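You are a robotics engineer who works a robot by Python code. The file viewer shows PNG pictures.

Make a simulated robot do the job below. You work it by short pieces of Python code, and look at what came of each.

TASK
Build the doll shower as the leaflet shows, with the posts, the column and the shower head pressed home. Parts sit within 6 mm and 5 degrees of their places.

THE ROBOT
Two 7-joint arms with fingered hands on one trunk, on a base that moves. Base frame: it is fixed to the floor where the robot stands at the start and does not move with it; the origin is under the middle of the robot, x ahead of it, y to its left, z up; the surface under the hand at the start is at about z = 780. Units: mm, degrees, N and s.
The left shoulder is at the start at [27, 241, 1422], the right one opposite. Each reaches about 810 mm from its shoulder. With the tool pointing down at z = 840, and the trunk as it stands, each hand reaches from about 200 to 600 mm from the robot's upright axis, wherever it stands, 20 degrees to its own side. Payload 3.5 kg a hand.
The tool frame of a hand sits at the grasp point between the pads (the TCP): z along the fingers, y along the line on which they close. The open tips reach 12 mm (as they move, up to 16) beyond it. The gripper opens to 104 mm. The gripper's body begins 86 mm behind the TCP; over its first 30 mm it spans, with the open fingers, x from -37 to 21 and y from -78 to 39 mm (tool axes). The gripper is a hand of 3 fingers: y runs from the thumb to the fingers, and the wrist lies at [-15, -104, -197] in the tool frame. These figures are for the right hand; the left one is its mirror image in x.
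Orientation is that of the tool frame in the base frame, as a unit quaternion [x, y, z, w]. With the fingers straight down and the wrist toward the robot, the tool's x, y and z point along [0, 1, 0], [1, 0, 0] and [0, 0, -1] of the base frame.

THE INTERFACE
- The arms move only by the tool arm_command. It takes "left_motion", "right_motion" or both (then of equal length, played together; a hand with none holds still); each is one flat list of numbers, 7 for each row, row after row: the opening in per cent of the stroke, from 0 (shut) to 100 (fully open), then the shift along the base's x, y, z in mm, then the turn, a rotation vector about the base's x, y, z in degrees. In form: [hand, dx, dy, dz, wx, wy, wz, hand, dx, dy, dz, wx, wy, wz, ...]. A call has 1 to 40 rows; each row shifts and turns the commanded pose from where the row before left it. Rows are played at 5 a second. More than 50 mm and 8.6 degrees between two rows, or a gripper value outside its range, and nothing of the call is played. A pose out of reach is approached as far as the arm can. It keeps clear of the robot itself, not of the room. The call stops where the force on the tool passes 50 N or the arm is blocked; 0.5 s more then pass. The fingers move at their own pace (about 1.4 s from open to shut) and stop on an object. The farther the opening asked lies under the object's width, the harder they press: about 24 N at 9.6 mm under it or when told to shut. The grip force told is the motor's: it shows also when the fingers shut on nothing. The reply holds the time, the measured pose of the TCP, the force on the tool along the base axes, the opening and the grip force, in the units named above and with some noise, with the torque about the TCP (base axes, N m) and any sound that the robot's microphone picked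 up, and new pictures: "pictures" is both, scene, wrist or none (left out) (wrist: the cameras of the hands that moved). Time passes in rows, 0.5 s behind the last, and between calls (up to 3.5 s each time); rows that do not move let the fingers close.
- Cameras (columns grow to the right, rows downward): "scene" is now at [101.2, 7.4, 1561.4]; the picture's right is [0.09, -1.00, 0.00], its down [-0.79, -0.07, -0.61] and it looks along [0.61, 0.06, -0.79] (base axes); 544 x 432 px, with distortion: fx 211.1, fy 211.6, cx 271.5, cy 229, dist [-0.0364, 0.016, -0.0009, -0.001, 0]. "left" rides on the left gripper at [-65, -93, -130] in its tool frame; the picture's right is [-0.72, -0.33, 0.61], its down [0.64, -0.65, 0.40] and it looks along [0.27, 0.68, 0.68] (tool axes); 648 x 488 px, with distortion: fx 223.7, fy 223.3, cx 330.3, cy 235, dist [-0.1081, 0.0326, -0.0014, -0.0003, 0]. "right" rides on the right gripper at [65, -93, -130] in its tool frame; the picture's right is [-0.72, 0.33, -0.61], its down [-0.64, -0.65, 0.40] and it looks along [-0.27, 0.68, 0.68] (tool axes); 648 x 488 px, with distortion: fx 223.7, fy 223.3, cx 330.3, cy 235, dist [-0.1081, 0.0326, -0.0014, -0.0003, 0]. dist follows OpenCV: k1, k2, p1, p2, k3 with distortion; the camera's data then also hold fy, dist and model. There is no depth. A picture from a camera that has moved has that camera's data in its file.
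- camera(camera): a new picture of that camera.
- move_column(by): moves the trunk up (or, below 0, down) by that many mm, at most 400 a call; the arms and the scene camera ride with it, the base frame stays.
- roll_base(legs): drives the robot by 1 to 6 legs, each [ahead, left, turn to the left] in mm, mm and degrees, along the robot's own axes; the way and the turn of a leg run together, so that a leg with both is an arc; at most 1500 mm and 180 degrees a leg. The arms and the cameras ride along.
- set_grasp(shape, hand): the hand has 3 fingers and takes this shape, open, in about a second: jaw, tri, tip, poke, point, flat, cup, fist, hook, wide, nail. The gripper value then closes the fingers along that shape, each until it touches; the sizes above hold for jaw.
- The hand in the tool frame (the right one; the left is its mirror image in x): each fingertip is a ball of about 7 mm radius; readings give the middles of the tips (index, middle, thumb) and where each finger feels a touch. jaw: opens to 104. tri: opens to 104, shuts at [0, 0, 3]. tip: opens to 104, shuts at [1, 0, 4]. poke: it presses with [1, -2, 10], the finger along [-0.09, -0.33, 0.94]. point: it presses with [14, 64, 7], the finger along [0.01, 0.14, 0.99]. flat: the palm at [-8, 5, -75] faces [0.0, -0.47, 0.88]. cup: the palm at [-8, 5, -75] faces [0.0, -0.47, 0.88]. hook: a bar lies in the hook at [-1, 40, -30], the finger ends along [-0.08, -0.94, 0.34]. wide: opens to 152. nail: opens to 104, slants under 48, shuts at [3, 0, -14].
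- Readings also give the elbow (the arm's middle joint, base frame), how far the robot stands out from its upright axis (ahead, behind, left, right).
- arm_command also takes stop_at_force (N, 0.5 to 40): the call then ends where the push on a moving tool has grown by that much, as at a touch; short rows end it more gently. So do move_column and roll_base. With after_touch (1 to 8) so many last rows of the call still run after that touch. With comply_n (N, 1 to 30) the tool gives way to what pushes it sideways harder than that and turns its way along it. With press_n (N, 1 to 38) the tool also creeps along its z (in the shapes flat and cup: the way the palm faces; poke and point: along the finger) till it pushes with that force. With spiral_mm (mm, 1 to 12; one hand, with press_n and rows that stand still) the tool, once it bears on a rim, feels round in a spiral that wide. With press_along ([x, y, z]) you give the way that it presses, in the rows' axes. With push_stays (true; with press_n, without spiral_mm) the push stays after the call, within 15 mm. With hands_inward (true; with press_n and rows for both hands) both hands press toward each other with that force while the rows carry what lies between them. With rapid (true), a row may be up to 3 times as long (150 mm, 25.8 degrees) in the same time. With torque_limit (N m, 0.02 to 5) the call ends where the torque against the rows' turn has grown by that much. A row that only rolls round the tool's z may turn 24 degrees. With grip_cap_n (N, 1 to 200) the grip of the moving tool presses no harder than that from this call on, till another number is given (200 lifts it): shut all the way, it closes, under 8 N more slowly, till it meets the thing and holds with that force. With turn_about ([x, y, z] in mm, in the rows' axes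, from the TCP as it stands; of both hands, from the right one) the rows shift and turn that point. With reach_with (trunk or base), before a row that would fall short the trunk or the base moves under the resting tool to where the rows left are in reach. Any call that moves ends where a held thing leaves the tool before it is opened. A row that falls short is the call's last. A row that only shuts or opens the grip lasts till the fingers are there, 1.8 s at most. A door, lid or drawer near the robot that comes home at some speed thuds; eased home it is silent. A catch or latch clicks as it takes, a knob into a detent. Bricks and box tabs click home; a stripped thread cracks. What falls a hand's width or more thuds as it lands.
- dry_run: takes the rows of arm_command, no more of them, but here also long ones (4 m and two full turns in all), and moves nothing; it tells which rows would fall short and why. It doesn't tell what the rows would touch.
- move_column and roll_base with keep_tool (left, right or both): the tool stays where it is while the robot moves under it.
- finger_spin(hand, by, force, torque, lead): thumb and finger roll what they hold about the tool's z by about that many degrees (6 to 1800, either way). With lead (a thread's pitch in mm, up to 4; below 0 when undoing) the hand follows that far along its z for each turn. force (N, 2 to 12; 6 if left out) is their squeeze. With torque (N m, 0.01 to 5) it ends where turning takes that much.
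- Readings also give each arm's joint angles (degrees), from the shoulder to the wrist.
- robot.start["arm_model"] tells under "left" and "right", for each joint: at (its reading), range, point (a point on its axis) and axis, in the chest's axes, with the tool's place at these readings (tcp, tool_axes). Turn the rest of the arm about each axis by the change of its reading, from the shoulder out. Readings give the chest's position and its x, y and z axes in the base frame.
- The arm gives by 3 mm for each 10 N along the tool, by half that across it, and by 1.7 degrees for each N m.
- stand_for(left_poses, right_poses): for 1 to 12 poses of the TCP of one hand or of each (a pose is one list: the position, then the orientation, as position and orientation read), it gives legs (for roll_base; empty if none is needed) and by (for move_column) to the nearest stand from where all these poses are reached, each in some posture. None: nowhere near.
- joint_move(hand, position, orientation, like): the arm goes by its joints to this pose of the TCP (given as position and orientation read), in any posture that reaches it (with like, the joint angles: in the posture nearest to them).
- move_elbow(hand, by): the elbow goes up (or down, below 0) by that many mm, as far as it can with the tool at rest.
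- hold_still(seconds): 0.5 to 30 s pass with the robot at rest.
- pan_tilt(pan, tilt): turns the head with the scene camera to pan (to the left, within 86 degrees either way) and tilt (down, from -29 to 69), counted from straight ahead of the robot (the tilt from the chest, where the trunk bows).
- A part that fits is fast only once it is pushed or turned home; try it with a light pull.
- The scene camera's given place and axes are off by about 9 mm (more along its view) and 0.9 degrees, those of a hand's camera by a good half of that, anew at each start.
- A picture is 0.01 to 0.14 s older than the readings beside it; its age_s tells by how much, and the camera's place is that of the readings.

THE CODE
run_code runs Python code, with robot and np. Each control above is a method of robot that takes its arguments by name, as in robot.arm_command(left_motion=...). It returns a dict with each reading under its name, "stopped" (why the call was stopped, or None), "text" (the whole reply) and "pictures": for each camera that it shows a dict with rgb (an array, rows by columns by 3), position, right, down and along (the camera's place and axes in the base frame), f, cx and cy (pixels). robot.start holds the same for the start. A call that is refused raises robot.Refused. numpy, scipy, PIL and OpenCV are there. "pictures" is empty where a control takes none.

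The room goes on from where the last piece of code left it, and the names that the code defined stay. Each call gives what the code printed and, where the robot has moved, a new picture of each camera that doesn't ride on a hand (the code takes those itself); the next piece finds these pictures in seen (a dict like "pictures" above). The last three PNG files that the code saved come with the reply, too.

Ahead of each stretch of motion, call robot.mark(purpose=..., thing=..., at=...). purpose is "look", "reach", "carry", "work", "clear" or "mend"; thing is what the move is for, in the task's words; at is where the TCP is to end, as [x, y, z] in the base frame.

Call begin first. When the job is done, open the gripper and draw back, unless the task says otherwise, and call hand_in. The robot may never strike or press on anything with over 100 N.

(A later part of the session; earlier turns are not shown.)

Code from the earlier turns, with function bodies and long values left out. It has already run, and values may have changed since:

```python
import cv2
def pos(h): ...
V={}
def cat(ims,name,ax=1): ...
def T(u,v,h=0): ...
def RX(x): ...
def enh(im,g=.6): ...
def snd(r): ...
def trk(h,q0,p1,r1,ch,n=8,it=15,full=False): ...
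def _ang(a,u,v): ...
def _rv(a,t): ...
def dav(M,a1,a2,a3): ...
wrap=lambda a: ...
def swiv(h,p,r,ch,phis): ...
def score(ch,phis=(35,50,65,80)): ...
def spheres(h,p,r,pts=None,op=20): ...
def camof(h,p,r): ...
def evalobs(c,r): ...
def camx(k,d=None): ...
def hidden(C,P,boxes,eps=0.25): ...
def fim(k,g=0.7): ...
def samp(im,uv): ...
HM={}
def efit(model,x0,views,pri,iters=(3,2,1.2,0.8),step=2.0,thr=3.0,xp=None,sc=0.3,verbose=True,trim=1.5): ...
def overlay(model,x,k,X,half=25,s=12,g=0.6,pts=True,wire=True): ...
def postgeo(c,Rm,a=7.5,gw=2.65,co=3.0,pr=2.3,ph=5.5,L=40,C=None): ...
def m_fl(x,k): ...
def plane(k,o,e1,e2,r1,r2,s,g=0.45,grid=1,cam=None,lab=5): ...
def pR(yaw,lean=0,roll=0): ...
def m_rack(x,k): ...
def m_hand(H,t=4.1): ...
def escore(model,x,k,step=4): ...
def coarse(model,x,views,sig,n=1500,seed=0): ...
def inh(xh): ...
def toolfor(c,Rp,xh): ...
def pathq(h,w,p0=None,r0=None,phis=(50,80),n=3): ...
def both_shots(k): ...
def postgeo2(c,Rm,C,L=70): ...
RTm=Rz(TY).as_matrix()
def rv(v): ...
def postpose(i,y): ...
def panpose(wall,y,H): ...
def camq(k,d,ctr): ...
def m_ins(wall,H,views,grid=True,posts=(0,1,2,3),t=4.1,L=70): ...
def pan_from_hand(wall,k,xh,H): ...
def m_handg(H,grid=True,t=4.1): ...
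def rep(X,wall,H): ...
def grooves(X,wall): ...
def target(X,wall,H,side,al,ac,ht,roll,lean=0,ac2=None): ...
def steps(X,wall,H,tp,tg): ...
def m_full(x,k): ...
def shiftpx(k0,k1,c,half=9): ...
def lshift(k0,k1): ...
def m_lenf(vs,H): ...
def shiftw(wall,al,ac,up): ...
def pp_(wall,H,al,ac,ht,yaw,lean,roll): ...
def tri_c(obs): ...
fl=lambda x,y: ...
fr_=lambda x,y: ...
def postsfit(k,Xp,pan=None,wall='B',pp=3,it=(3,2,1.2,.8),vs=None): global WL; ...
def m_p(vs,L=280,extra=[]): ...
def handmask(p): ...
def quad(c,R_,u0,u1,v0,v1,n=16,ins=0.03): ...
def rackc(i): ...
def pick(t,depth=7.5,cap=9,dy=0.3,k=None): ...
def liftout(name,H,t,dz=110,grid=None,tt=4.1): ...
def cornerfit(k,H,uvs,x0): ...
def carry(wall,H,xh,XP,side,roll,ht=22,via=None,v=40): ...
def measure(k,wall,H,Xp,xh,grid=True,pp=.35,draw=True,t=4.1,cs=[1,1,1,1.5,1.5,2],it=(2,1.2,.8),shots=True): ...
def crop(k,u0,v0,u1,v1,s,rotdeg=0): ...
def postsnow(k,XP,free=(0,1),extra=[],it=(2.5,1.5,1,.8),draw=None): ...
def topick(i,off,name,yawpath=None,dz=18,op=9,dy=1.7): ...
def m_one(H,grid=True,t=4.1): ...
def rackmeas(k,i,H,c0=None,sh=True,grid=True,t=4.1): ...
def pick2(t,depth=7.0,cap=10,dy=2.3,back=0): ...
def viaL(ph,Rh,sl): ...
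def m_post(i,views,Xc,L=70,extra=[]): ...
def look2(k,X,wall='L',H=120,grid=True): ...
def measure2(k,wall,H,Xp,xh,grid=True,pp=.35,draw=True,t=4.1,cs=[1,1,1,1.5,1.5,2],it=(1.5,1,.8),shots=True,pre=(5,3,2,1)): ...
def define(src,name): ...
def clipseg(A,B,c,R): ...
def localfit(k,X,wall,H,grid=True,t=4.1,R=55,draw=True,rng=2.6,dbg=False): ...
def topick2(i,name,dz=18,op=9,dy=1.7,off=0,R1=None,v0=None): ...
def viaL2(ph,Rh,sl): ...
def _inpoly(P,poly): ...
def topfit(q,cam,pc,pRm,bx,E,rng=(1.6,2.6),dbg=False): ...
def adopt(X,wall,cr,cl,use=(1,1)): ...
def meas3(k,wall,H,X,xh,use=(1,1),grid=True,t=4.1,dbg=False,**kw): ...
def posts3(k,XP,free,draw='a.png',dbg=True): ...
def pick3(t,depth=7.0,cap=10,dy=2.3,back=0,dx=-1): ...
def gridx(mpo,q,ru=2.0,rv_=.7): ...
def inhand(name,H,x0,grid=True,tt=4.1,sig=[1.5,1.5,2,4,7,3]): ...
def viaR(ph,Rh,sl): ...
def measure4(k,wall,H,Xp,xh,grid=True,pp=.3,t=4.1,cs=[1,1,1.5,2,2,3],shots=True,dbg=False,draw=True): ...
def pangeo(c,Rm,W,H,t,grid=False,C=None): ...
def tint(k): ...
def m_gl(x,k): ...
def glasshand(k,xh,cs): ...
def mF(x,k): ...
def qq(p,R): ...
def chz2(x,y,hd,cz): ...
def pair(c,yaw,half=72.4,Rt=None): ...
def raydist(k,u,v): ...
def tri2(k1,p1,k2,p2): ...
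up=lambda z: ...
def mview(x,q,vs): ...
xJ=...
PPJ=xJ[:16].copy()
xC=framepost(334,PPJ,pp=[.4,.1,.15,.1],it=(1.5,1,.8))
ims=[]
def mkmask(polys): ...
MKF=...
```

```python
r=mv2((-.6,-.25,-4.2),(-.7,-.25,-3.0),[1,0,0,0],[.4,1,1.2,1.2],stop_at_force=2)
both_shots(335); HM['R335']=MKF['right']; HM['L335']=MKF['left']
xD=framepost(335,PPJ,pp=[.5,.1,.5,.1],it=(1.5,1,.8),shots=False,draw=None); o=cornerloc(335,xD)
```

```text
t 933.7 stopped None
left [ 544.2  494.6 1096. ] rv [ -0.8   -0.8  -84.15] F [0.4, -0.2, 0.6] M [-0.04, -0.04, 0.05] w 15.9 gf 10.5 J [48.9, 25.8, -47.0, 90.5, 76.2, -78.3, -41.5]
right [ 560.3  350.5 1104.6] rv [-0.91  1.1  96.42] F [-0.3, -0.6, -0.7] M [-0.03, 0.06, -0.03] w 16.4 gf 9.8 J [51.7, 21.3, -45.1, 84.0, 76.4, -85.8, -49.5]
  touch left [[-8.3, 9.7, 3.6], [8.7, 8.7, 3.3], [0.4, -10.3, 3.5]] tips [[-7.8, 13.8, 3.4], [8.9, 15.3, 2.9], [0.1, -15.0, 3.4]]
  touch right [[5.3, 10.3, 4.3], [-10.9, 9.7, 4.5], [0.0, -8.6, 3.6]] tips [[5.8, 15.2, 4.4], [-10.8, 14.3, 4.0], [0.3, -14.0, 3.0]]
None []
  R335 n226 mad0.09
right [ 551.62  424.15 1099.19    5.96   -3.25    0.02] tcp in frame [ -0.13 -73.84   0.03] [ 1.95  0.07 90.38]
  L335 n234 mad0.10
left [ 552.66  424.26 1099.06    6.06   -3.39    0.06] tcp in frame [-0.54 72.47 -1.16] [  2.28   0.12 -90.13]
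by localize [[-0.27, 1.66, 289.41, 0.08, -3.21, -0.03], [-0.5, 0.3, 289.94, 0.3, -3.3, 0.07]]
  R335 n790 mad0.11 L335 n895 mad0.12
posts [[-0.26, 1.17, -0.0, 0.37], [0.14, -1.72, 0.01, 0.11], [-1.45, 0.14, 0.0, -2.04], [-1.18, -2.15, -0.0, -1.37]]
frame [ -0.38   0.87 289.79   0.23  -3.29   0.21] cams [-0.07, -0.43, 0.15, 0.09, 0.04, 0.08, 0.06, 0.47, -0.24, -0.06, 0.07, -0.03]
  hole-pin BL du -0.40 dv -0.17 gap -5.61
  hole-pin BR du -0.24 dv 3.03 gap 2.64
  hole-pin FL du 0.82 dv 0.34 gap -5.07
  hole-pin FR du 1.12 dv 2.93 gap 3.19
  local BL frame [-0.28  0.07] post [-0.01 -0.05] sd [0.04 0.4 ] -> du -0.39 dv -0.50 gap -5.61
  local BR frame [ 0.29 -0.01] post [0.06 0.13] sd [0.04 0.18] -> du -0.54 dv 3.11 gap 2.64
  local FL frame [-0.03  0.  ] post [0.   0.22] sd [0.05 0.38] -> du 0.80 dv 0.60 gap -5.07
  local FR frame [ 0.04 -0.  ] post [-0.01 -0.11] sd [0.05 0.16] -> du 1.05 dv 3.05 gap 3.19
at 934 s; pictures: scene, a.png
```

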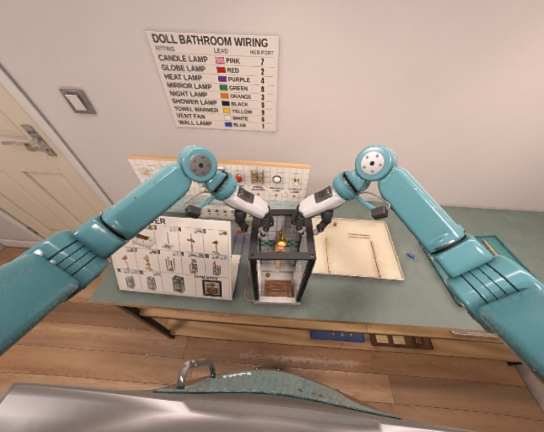

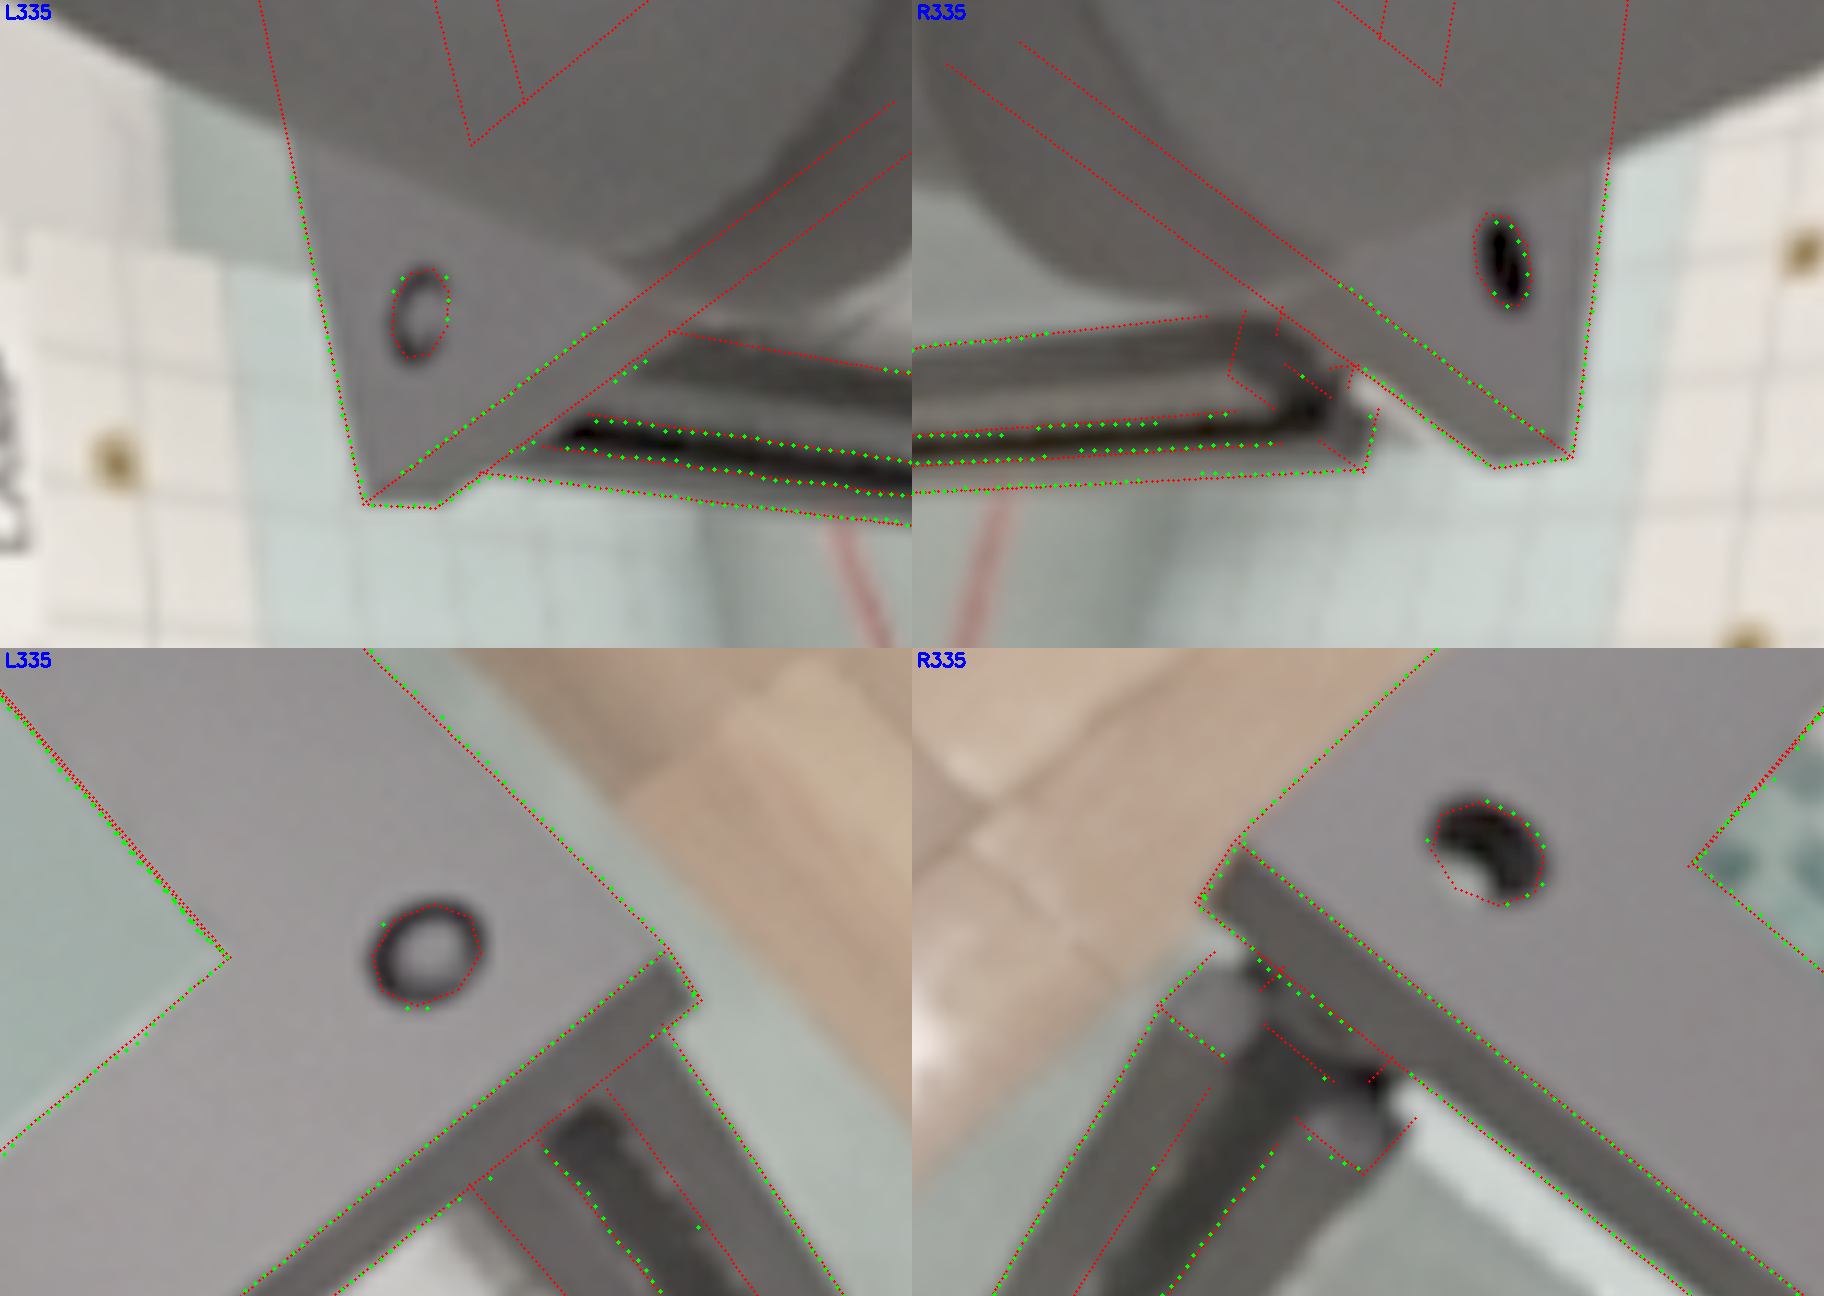

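```python
r=mv2((-.25,-2.8,0),(-.3,-2.8,-1.2),[1,1,1],[0,1,1],stop_at_force=2.5)
define('''
def look_(k,Pp,pp):
    both_shots(k); HM['R%d'%k]=MKF['right']; HM['L%d'%k]=MKF['left']
    x=framepost(k,Pp,pp=pp,it=(1.5,1,.8),shots=False,draw=None); cornerloc(k,x); return x
''','look_')
P2=PPJ.copy(); P2[1]-=2.2; P2[9]-=1.7
xE=look_(336,P2,[.8,.15,.8,.1])
```

```text
t 934.6 stopped None
left [ 545.3  493.8 1096.1] rv [ -0.8   -0.8  -84.04] F [0.4, 2.0, 0.5] M [-0.03, -0.04, 0.03] w 15.9 gf 10.4 J [48.9, 25.5, -47.2, 90.5, 75.9, -78.2, -41.1]
right [ 560.   348.6 1103.4] rv [-1.01  1.01 96.42] F [1.0, -0.5, -1.5] M [-0.02, 0.01, 0.02] w 16.3 gf 9.8 J [51.6, 21.6, -45.0, 84.1, 76.5, -85.8, -49.8]
  touch left [[-8.0, 8.5, 3.8], [9.3, 9.1, 4.1], [0.1, -10.3, 3.1]] tips [[-7.8, 13.8, 3.4], [8.9, 13.2, 3.3], [0.1, -15.0, 3.4]]
  touch right [[5.6, 9.1, 4.1], [-11.2, 9.7, 3.6], [0.1, -9.4, 2.8]] tips [[5.8, 15.2, 4.4], [-11.1, 16.0, 4.1], [0.3, -14.0, 3.0]]
None []
  R336 n219 mad0.12
right [ 552.5   422.25 1100.13    6.23   -2.94    0.05] tcp in frame [ -0.17 -73.73   0.02] [ 1.65  0.14 90.12]
  L336 n228 mad0.10
left [ 552.66  421.35 1099.33    6.36   -2.94   -0.09] tcp in frame [-0.51 72.33 -1.25] [  2.04   0.28 -90.37]
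by localize [[-0.1, -0.71, 289.53, 0.37, -2.96, 0.05], [-0.86, -2.1, 289.45, 0.58, -2.98, -0.06]]
  R336 n786 mad0.13 L336 n875 mad0.12
posts [[-0.1, -0.45, 0.0, 0.72], [0.18, -1.71, 0.02, 0.02], [-1.38, -1.41, -0.0, -2.13], [-1.15, -2.17, -0.01, -1.4]]
frame [ -0.64  -1.39 289.56   0.51  -2.96   0.17] cams [-0.45, -0.51, -0.07, 0.11, -0.06, 0.07, 0.15, 0.52, -0.02, -0.09, 0.09, -0.04]
  hole-pin BL du -1.17 dv -0.40 gap -5.36
  hole-pin BR du -0.18 dv 1.09 gap 2.06
  hole-pin FL du 0.14 dv -0.67 gap -4.94
  hole-pin FR du 1.19 dv 0.30 gap 2.51
  local BL frame [-0.37  0.08] post [-0.04 -0.05] sd [0.04 0.4 ] -> du -1.19 dv -0.78 gap -5.36
  local BR frame [0.12 0.05] post [0.03 0.29] sd [0.05 0.19] -> du -0.53 dv 0.98 gap 2.06
  local FL frame [-0.01  0.01] post [0.01 0.22] sd [0.05 0.38] -> du 0.13 dv -0.42 gap -4.94
  local FR frame [ 0.06 -0.  ] post [-0.04  0.07] sd [0.05 0.16] -> du 1.10 dv 0.21 gap 2.51
at 935 s; pictures: scene, a.png
```

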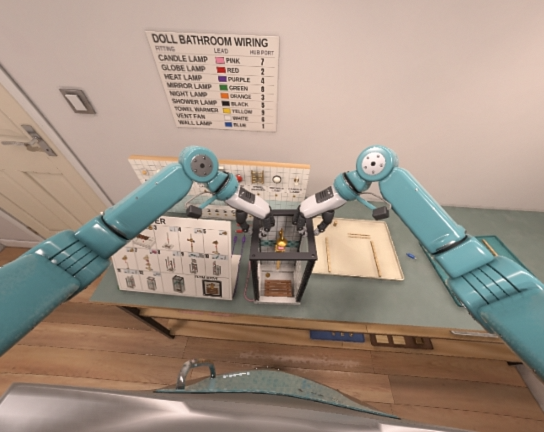

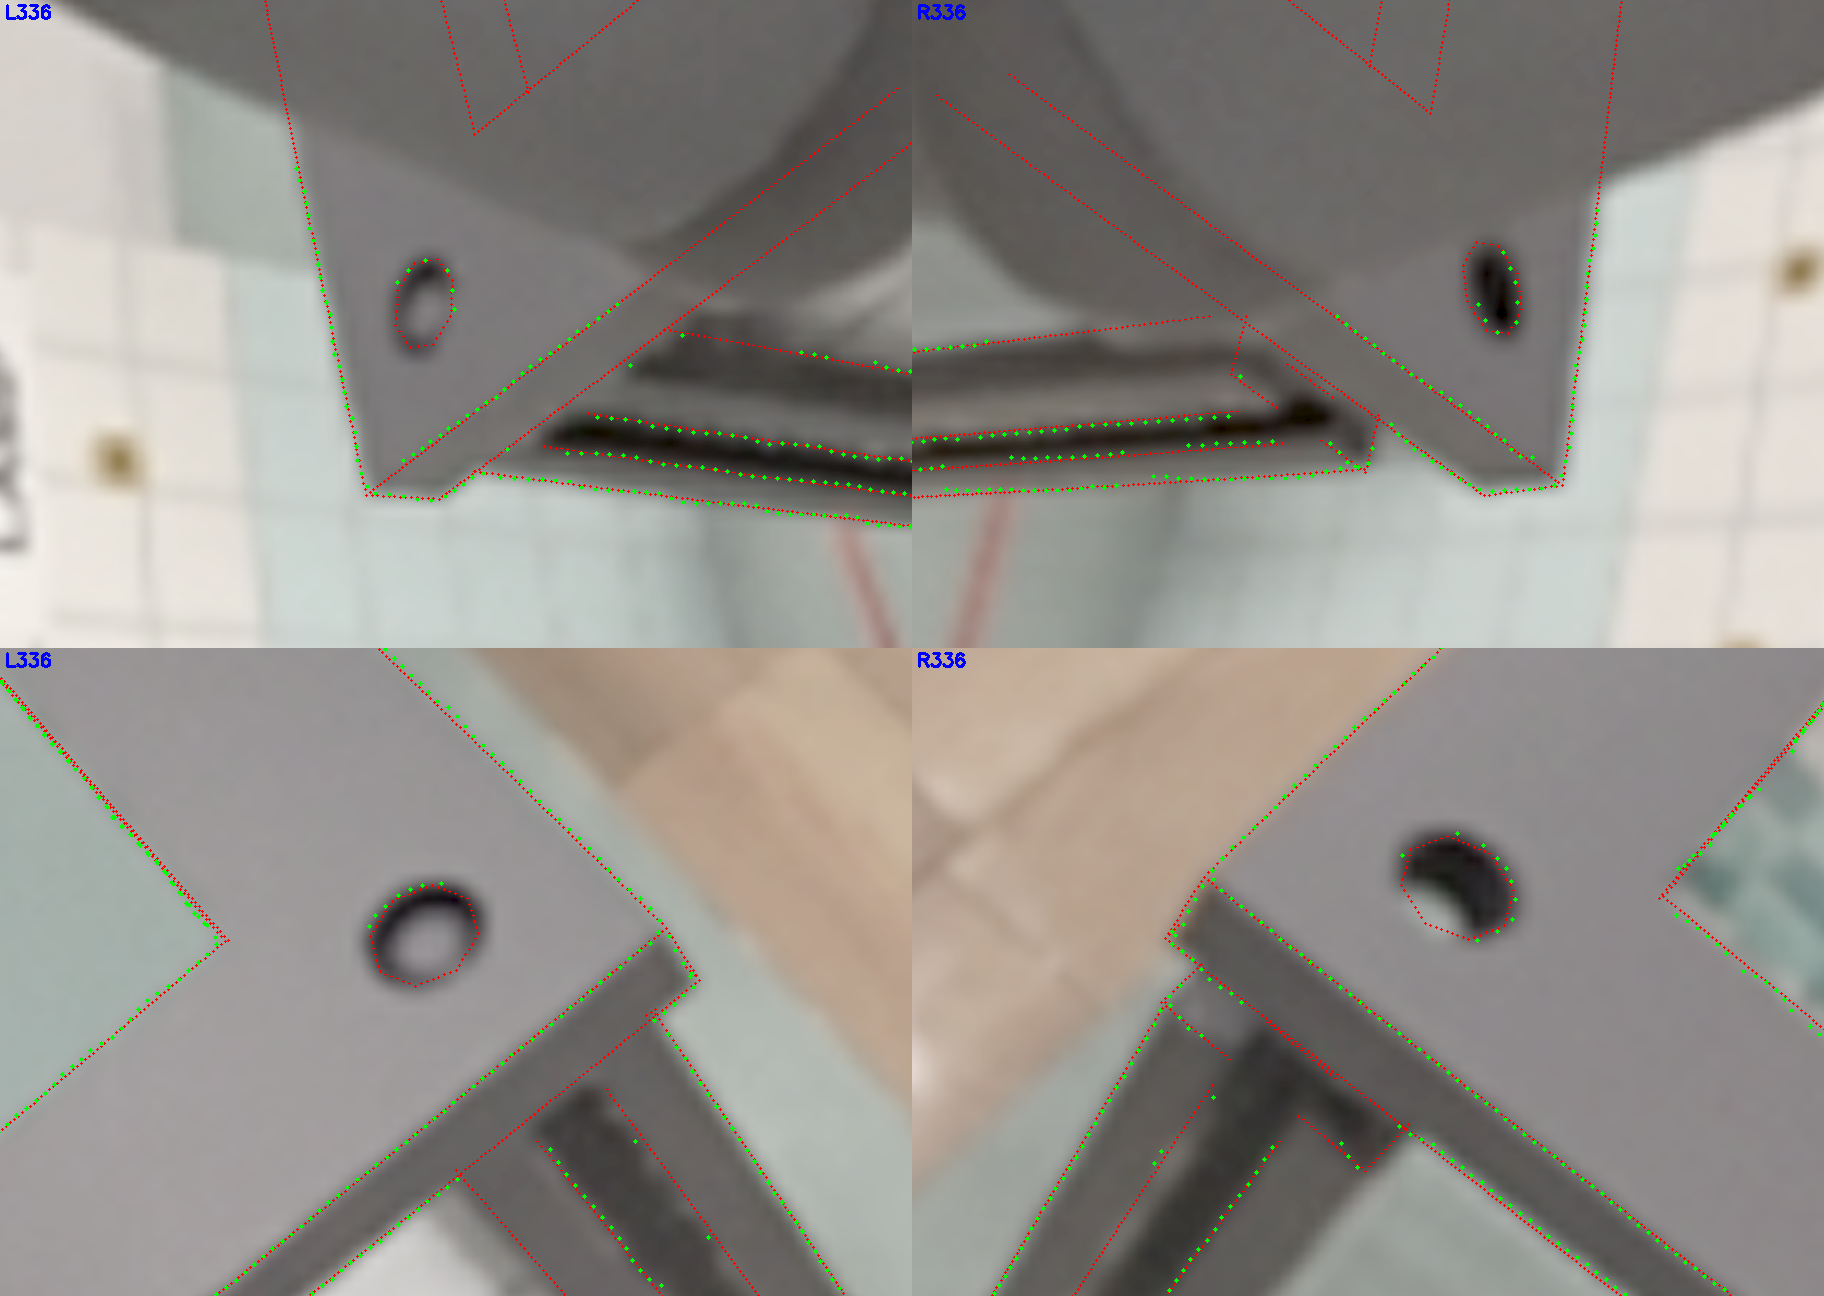

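```python
r=mv2((0,-.65,0),(-.45,-.65,-5.8),[1,1,0,0,0],[0,.8,1,1.2,1.2],stop_at_force=2.2)
P2=xE[:16].copy(); P2[1]-=.6; P2[9]-=.4
xG=look_(337,P2,[.5,.5,.5,.5])
```

```text
t 935.9 stopped None
left [ 545.3  493.5 1096.1] rv [ -0.8   -0.8  -84.15] F [0.4, 1.3, -0.2] M [-0.01, 0.0, 0.05] w 16.0 gf 9.7 J [49.0, 25.5, -47.3, 90.5, 75.8, -78.2, -41.1]
right [ 559.6  346.9 1098.1] rv [-1.01  1.01 96.42] F [-1.1, 0.0, -0.8] M [-0.02, 0.02, -0.01] w 16.4 gf 9.6 J [51.1, 21.7, -45.0, 83.9, 76.3, -85.4, -50.4]
  touch left [[-8.1, 9.1, 4.3], [8.7, 8.7, 4.5], [-0.2, -9.7, 3.2]] tips [[-7.8, 13.8, 3.4], [8.9, 15.3, 4.2], [0.1, -15.0, 3.4]]
  touch right [[6.0, 9.6, 3.2], [-10.1, 10.3, 3.8], [-0.1, -9.0, 2.6]] tips [[5.8, 15.2, 4.4], [-11.2, 14.9, 3.2], [0.3, -14.0, 3.0]]
None []
  R337 n216 mad0.09
right [ 551.44  420.23 1097.64    5.97   -1.11    0.22] tcp in frame [ -0.2  -73.35  -0.19] [-0.15 -0.04 90.35]
  L337 n231 mad0.09
left [ 552.51  420.61 1096.74    6.13   -1.01   -0.1 ] tcp in frame [-0.52 72.59 -1.07] [  0.12   0.27 -90.17]
by localize [[-0.74, -1.45, 287.35, 0.14, -1.07, 0.18], [-1.15, -2.72, 286.83, 0.36, -1.04, -0.07]]
  R337 n783 mad0.10 L337 n884 mad0.12
posts [[-0.22, -1.17, 0.0, 0.69], [-0.03, -1.52, 0.01, 0.44], [-1.34, -1.71, -0.0, -2.26], [-1.12, -1.88, -0.01, -1.69]]
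frame [ -0.94  -2.07 287.25   0.28  -1.01   0.19] cams [-0.13, -0.56, -0.14, 0.1, -0.06, 0.1, 0.16, 0.43, 0.26, -0.07, 0.09, -0.03]
  hole-pin BL du -1.06 dv -0.53 gap -5.27
  hole-pin BR du -0.56 dv -0.15 gap -2.73
  hole-pin FL du 0.08 dv -0.67 gap -4.78
  hole-pin FR du 0.56 dv -0.47 gap -2.22
  local BL frame [-0.31  0.09] post [-0.04 -0.03] sd [0.04 0.4 ] -> du -1.07 dv -0.85 gap -5.27
  local BR frame [0.21 0.07] post [0.04 0.03] sd [0.05 0.4 ] -> du -0.60 dv 0.03 gap -2.73
  local FL frame [-0.03  0.02] post [0.01 0.2 ] sd [0.05 0.38] -> du 0.06 dv -0.45 gap -4.78
  local FR frame [0.04 0.01] post [-0.03  0.17] sd [0.05 0.37] -> du 0.51 dv -0.67 gap -2.22
at 936 s; pictures: scene, a.png
```

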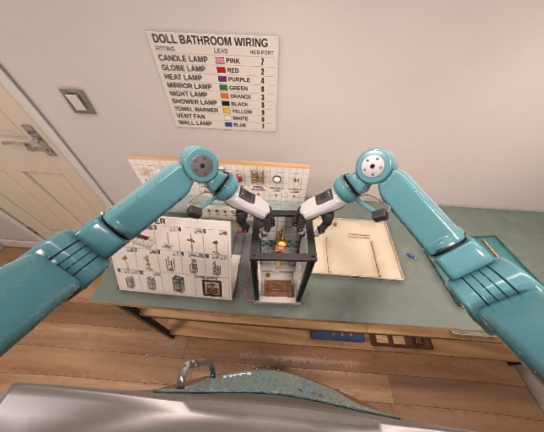

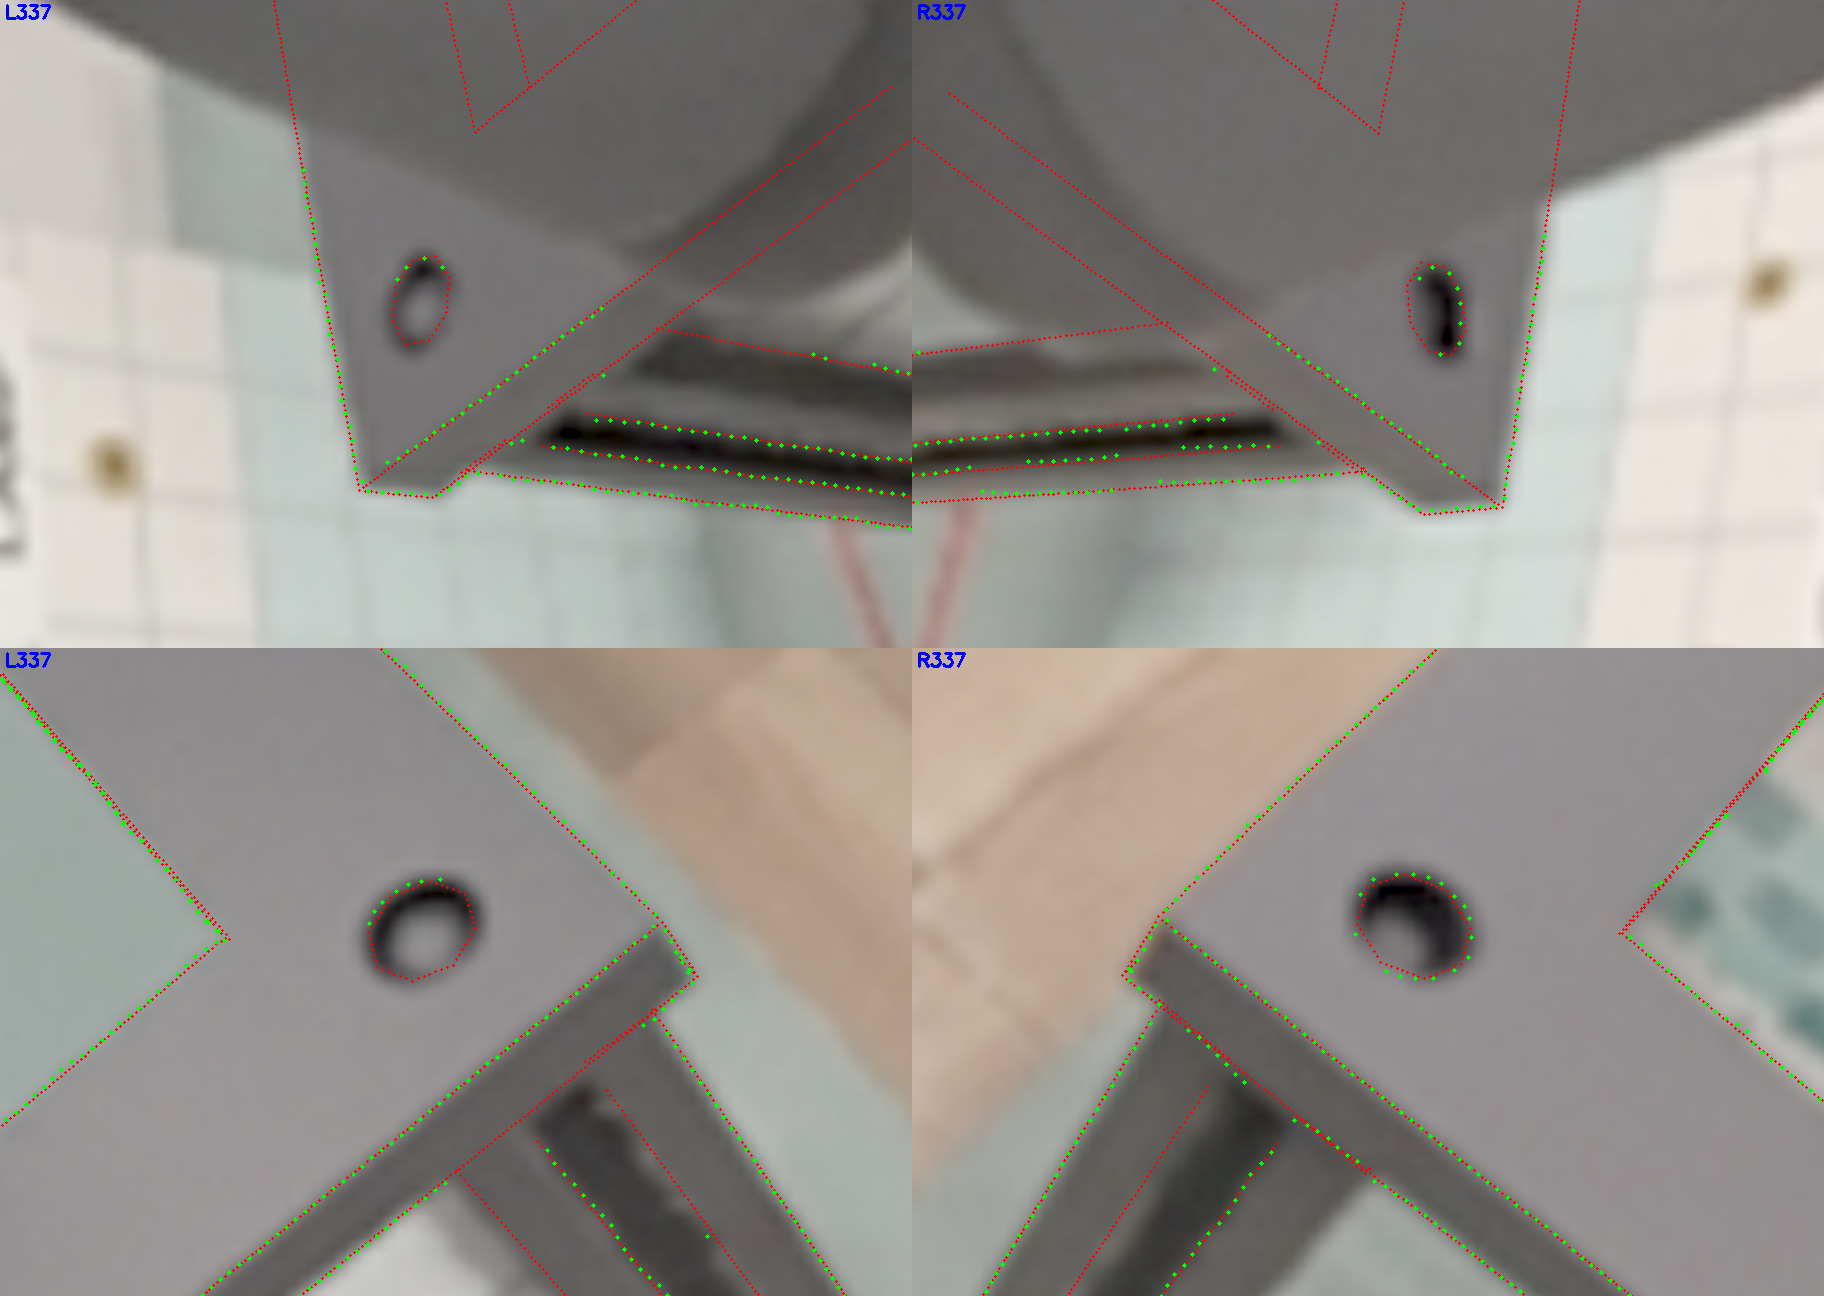

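```python
Sl=[RTm@np.array(d) for d in [(.2,.7,0),(.2,.8,-.4),(.2,.7,-.9),(0,0,-1),(0,0,-.7),(0,0,-.6)]]
Sr=[RTm@np.array(d) for d in [(.15,.7,-1.4),(.15,.8,-1.4),(.1,.7,-1.1),(0,0,-1),(0,0,-.7),(0,0,-.6)]]
r=rel2(Sl,Sr,stop_at_force=3.5); print(r['stopped'],snd(r))
P2=xG[:16].copy(); P2[1::4]+=1.2
xH=look_(338,P2,[.7]*4)
```

```text
t 937.7 stopped stopped in row 6 (right hand): the force on the tool changed by as much as was asked; the commanded pose now lies on the row's line, as far along as the tool got
left [ 544.5  494.5 1095.3] rv [ -0.8   -0.8  -84.15] F [0.1, 0.6, 1.3] M [0.01, -0.01, 0.01] w 16.1 gf 9.9 J [48.8, 25.7, -47.2, 90.5, 75.9, -78.2, -41.3]
right [ 559.1  349.7 1094.1] rv [-1.01  1.01 96.42] F [-0.6, -0.2, 1.3] M [-0.01, 0.02, 0.01] w 16.7 gf 10.3 J [50.8, 21.4, -45.2, 83.5, 76.0, -84.9, -50.6]
  !! stopped in row 6 (right hand): the force on the tool changed by as much as was asked; the commanded pose now lies on the row's line, as far along as the tool got
  touch left [[-6.9, 9.5, 3.3], [8.8, 8.8, 3.0], [-0.8, -9.9, 3.4]] tips [[-7.8, 13.8, 3.4], [8.6, 14.0, 3.4], [0.1, -15.0, 3.4]]
  touch right [[5.8, 10.5, 4.7], [-11.2, 10.1, 4.5], [0.1, -9.4, 3.0]] tips [[5.8, 15.2, 4.4], [-10.9, 14.7, 3.0], [0.3, -14.0, 3.0]]
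stopped in row 6 (right hand): the force on the tool changed by as much as was asked; the commanded pose now lies on the row's line, as far along as the tool got []
  R338 n216 mad0.07
right [ 551.97  423.4  1094.5     5.94   -0.02    0.06] tcp in frame [ -0.2  -73.08  -0.53] [-1.21  0.06 90.31]
  L338 n227 mad0.10
left [ 552.34  422.82 1095.59    6.21   -0.1    -0.28] tcp in frame [-0.47 72.62 -1.28] [ -0.91   0.43 -90.24]
by localize [[-0.84, 0.72, 285.01, 0.15, 0.02, 0.03], [-1.18, -0.68, 284.85, 0.4, -0.0, -0.23]]
  R338 n795 mad0.09 L338 n882 mad0.12
posts [[-0.52, -0.25, 0.0, 0.61], [0.07, -0.62, 0.01, 0.63], [-1.14, -0.16, -0.0, -2.27], [-1.36, -0.3, -0.01, -1.96]]
frame [ -1.07   0.03 285.02   0.29   0.04   0.04] cams [-0.16, -0.64, -0.03, 0.06, -0.04, 0.1, 0.06, 0.47, 0.03, -0.07, 0.06, -0.05]
  hole-pin BL du -0.90 dv 0.65 gap -5.97
  hole-pin BR du -0.79 dv 1.04 gap -6.09
  hole-pin FL du -0.26 dv -0.17 gap -5.88
  hole-pin FR du 0.69 dv -0.02 gap -5.97
  local BL frame [-0.25  0.04] post [-0.02 -0.05] sd [0.04 0.4 ] -> du -0.93 dv 0.38 gap -5.97
  local BR frame [0.26 0.06] post [-0.  0.] sd [0.05 0.4 ] -> du -0.85 dv 1.30 gap -6.09
  local FL frame [-0.03  0.  ] post [-0.05  0.22] sd [0.05 0.38] -> du -0.22 dv 0.10 gap -5.88
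  local FR frame [0.03 0.01] post [-0.    0.11] sd [0.05 0.37] -> du 0.67 dv -0.14 gap -5.97
at 938 s; pictures: scene, a.png
```

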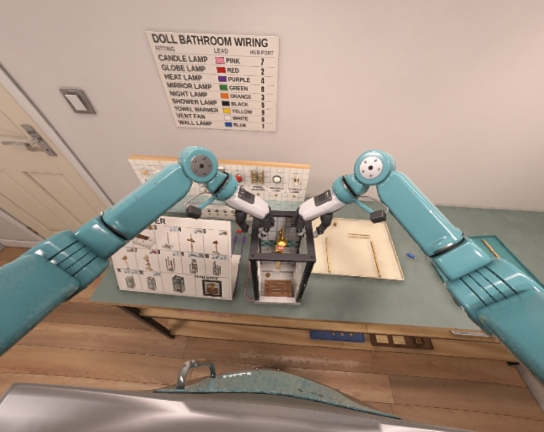

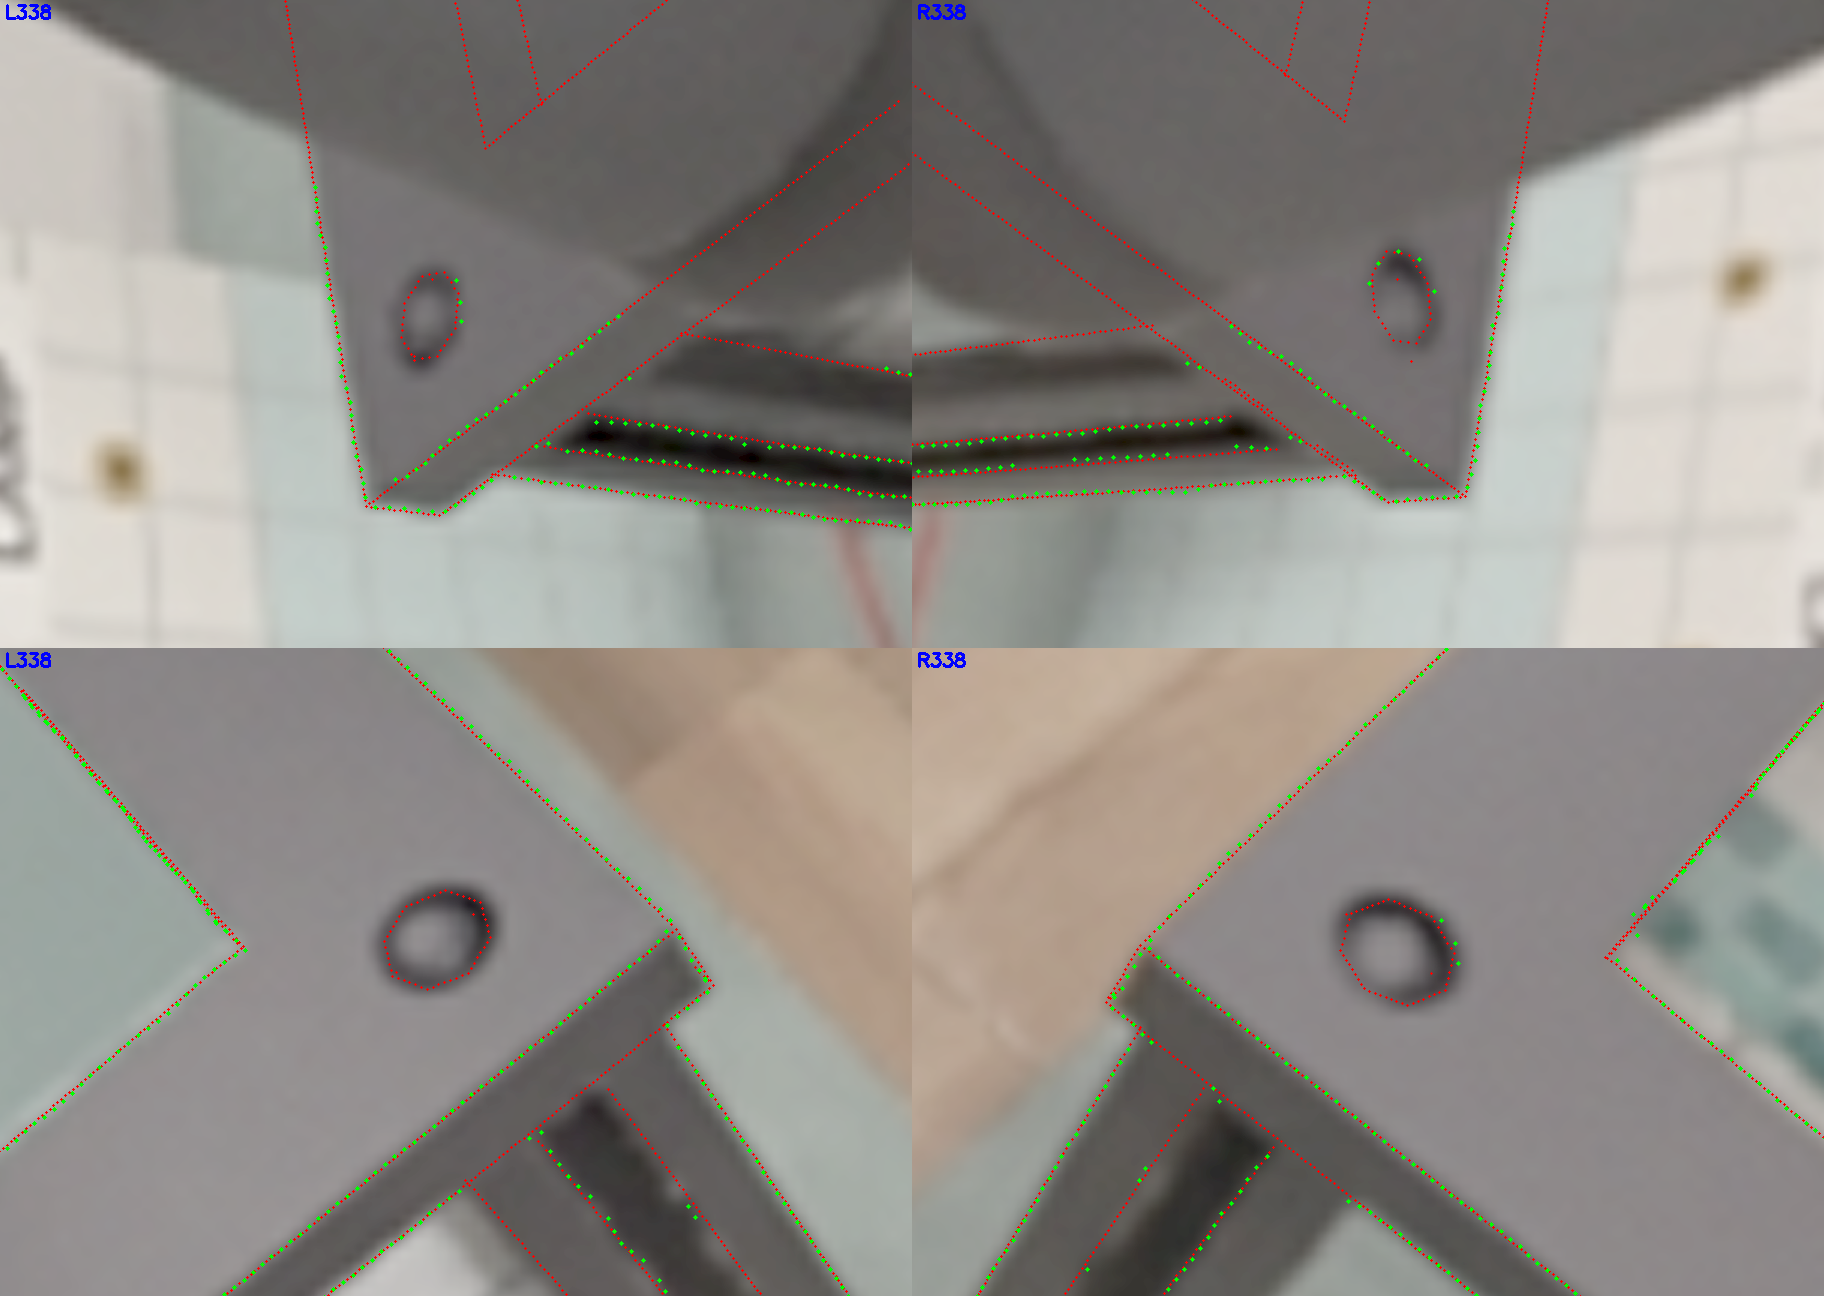

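```python
robot.mark(purpose='work',thing='top frame',at=list(map(float,pos('right')-[0,0,1])))
S_=[(0,0,-.5)]*3+[(0,0,0)]*2
r=rel2(S_,S_,stop_at_force=8); print(r['stopped'],snd(r), r.get('left_mean force'), r.get('right_mean force'))
xI=look_(339,xH[:16],[.4]*4)
```

```text
t 938.8 stopped None
left [ 544.4  494.5 1095.1] rv [ -0.8   -0.8  -84.15] F [0.9, -0.3, 1.4] M [0.02, 0.0, 0.04] w 16.1 gf 9.8 J [48.8, 25.7, -47.2, 90.4, 75.9, -78.2, -41.4]
right [ 559.1  349.7 1093.7] rv [-1.01  1.01 96.42] F [-0.6, -0.2, 3.5] M [0.0, 0.0, -0.02] w 16.7 gf 10.0 J [50.7, 21.4, -45.2, 83.5, 76.0, -84.8, -50.7]
  touch left [[-8.3, 8.9, 2.3], [9.3, 9.4, 2.4], [-0.9, -9.1, 3.1]] tips [[-7.8, 13.8, 3.4], [8.6, 14.0, 3.4], [0.1, -15.0, 3.4]]
  touch right [[6.0, 10.2, 3.7], [-11.2, 10.2, 4.4], [0.0, -8.7, 2.9]] tips [[5.8, 15.2, 4.4], [-10.9, 14.7, 3.0], [0.3, -14.0, 3.0]]
None [] [0.4, 0.28, 1.9] [-0.31, -0.33, 3.76]
  R339 n218 mad0.09
right [ 551.92  423.44 1094.52    5.95   -0.01    0.02] tcp in frame [ -0.21 -73.11  -0.89] [-1.18  0.02 90.29]
  L339 n228 mad0.09
left [ 552.36  422.91 1095.6     6.2    -0.1    -0.25] tcp in frame [-0.54 72.6  -1.52] [ -0.93   0.38 -90.22]
by localize [[-0.84, 0.87, 284.93, 0.15, 0.02, -0.01], [-1.22, -0.61, 284.85, 0.39, 0.0, -0.2]]
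  R339 n784 mad0.10 L339 n873 mad0.12
posts [[-0.56, -0.27, 0.0, 0.54], [0.04, -0.63, 0.01, 0.72], [-1.1, -0.03, -0.0, -2.33], [-1.41, -0.2, -0.01, -2.15]]
frame [ -1.12   0.02 285.     0.29   0.03   0.05] cams [-0.2, -0.74, -0.03, 0.07, -0.04, 0.1, 0.06, 0.43, 0.03, -0.07, 0.07, -0.05]
  hole-pin BL du -0.90 dv 0.65 gap -6.03
  hole-pin BR du -0.80 dv 1.02 gap -6.11
  hole-pin FL du -0.35 dv -0.31 gap -5.91
  hole-pin FR du 0.69 dv -0.14 gap -5.97
  local BL frame [-0.21  0.07] post [-0.01 -0.04] sd [0.04 0.4 ] -> du -0.88 dv 0.39 gap -6.03
  local BR frame [0.29 0.09] post [ 0.02 -0.  ] sd [0.05 0.4 ] -> du -0.82 dv 1.33 gap -6.11
  local FL frame [-0.03  0.01] post [0.01 0.02] sd [0.06 0.38] -> du -0.39 dv -0.30 gap -5.91
  local FR frame [0.04 0.01] post [-0.02  0.08] sd [0.05 0.36] -> du 0.64 dv -0.23 gap -5.97
at 939 s; pictures: scene, a.png
```

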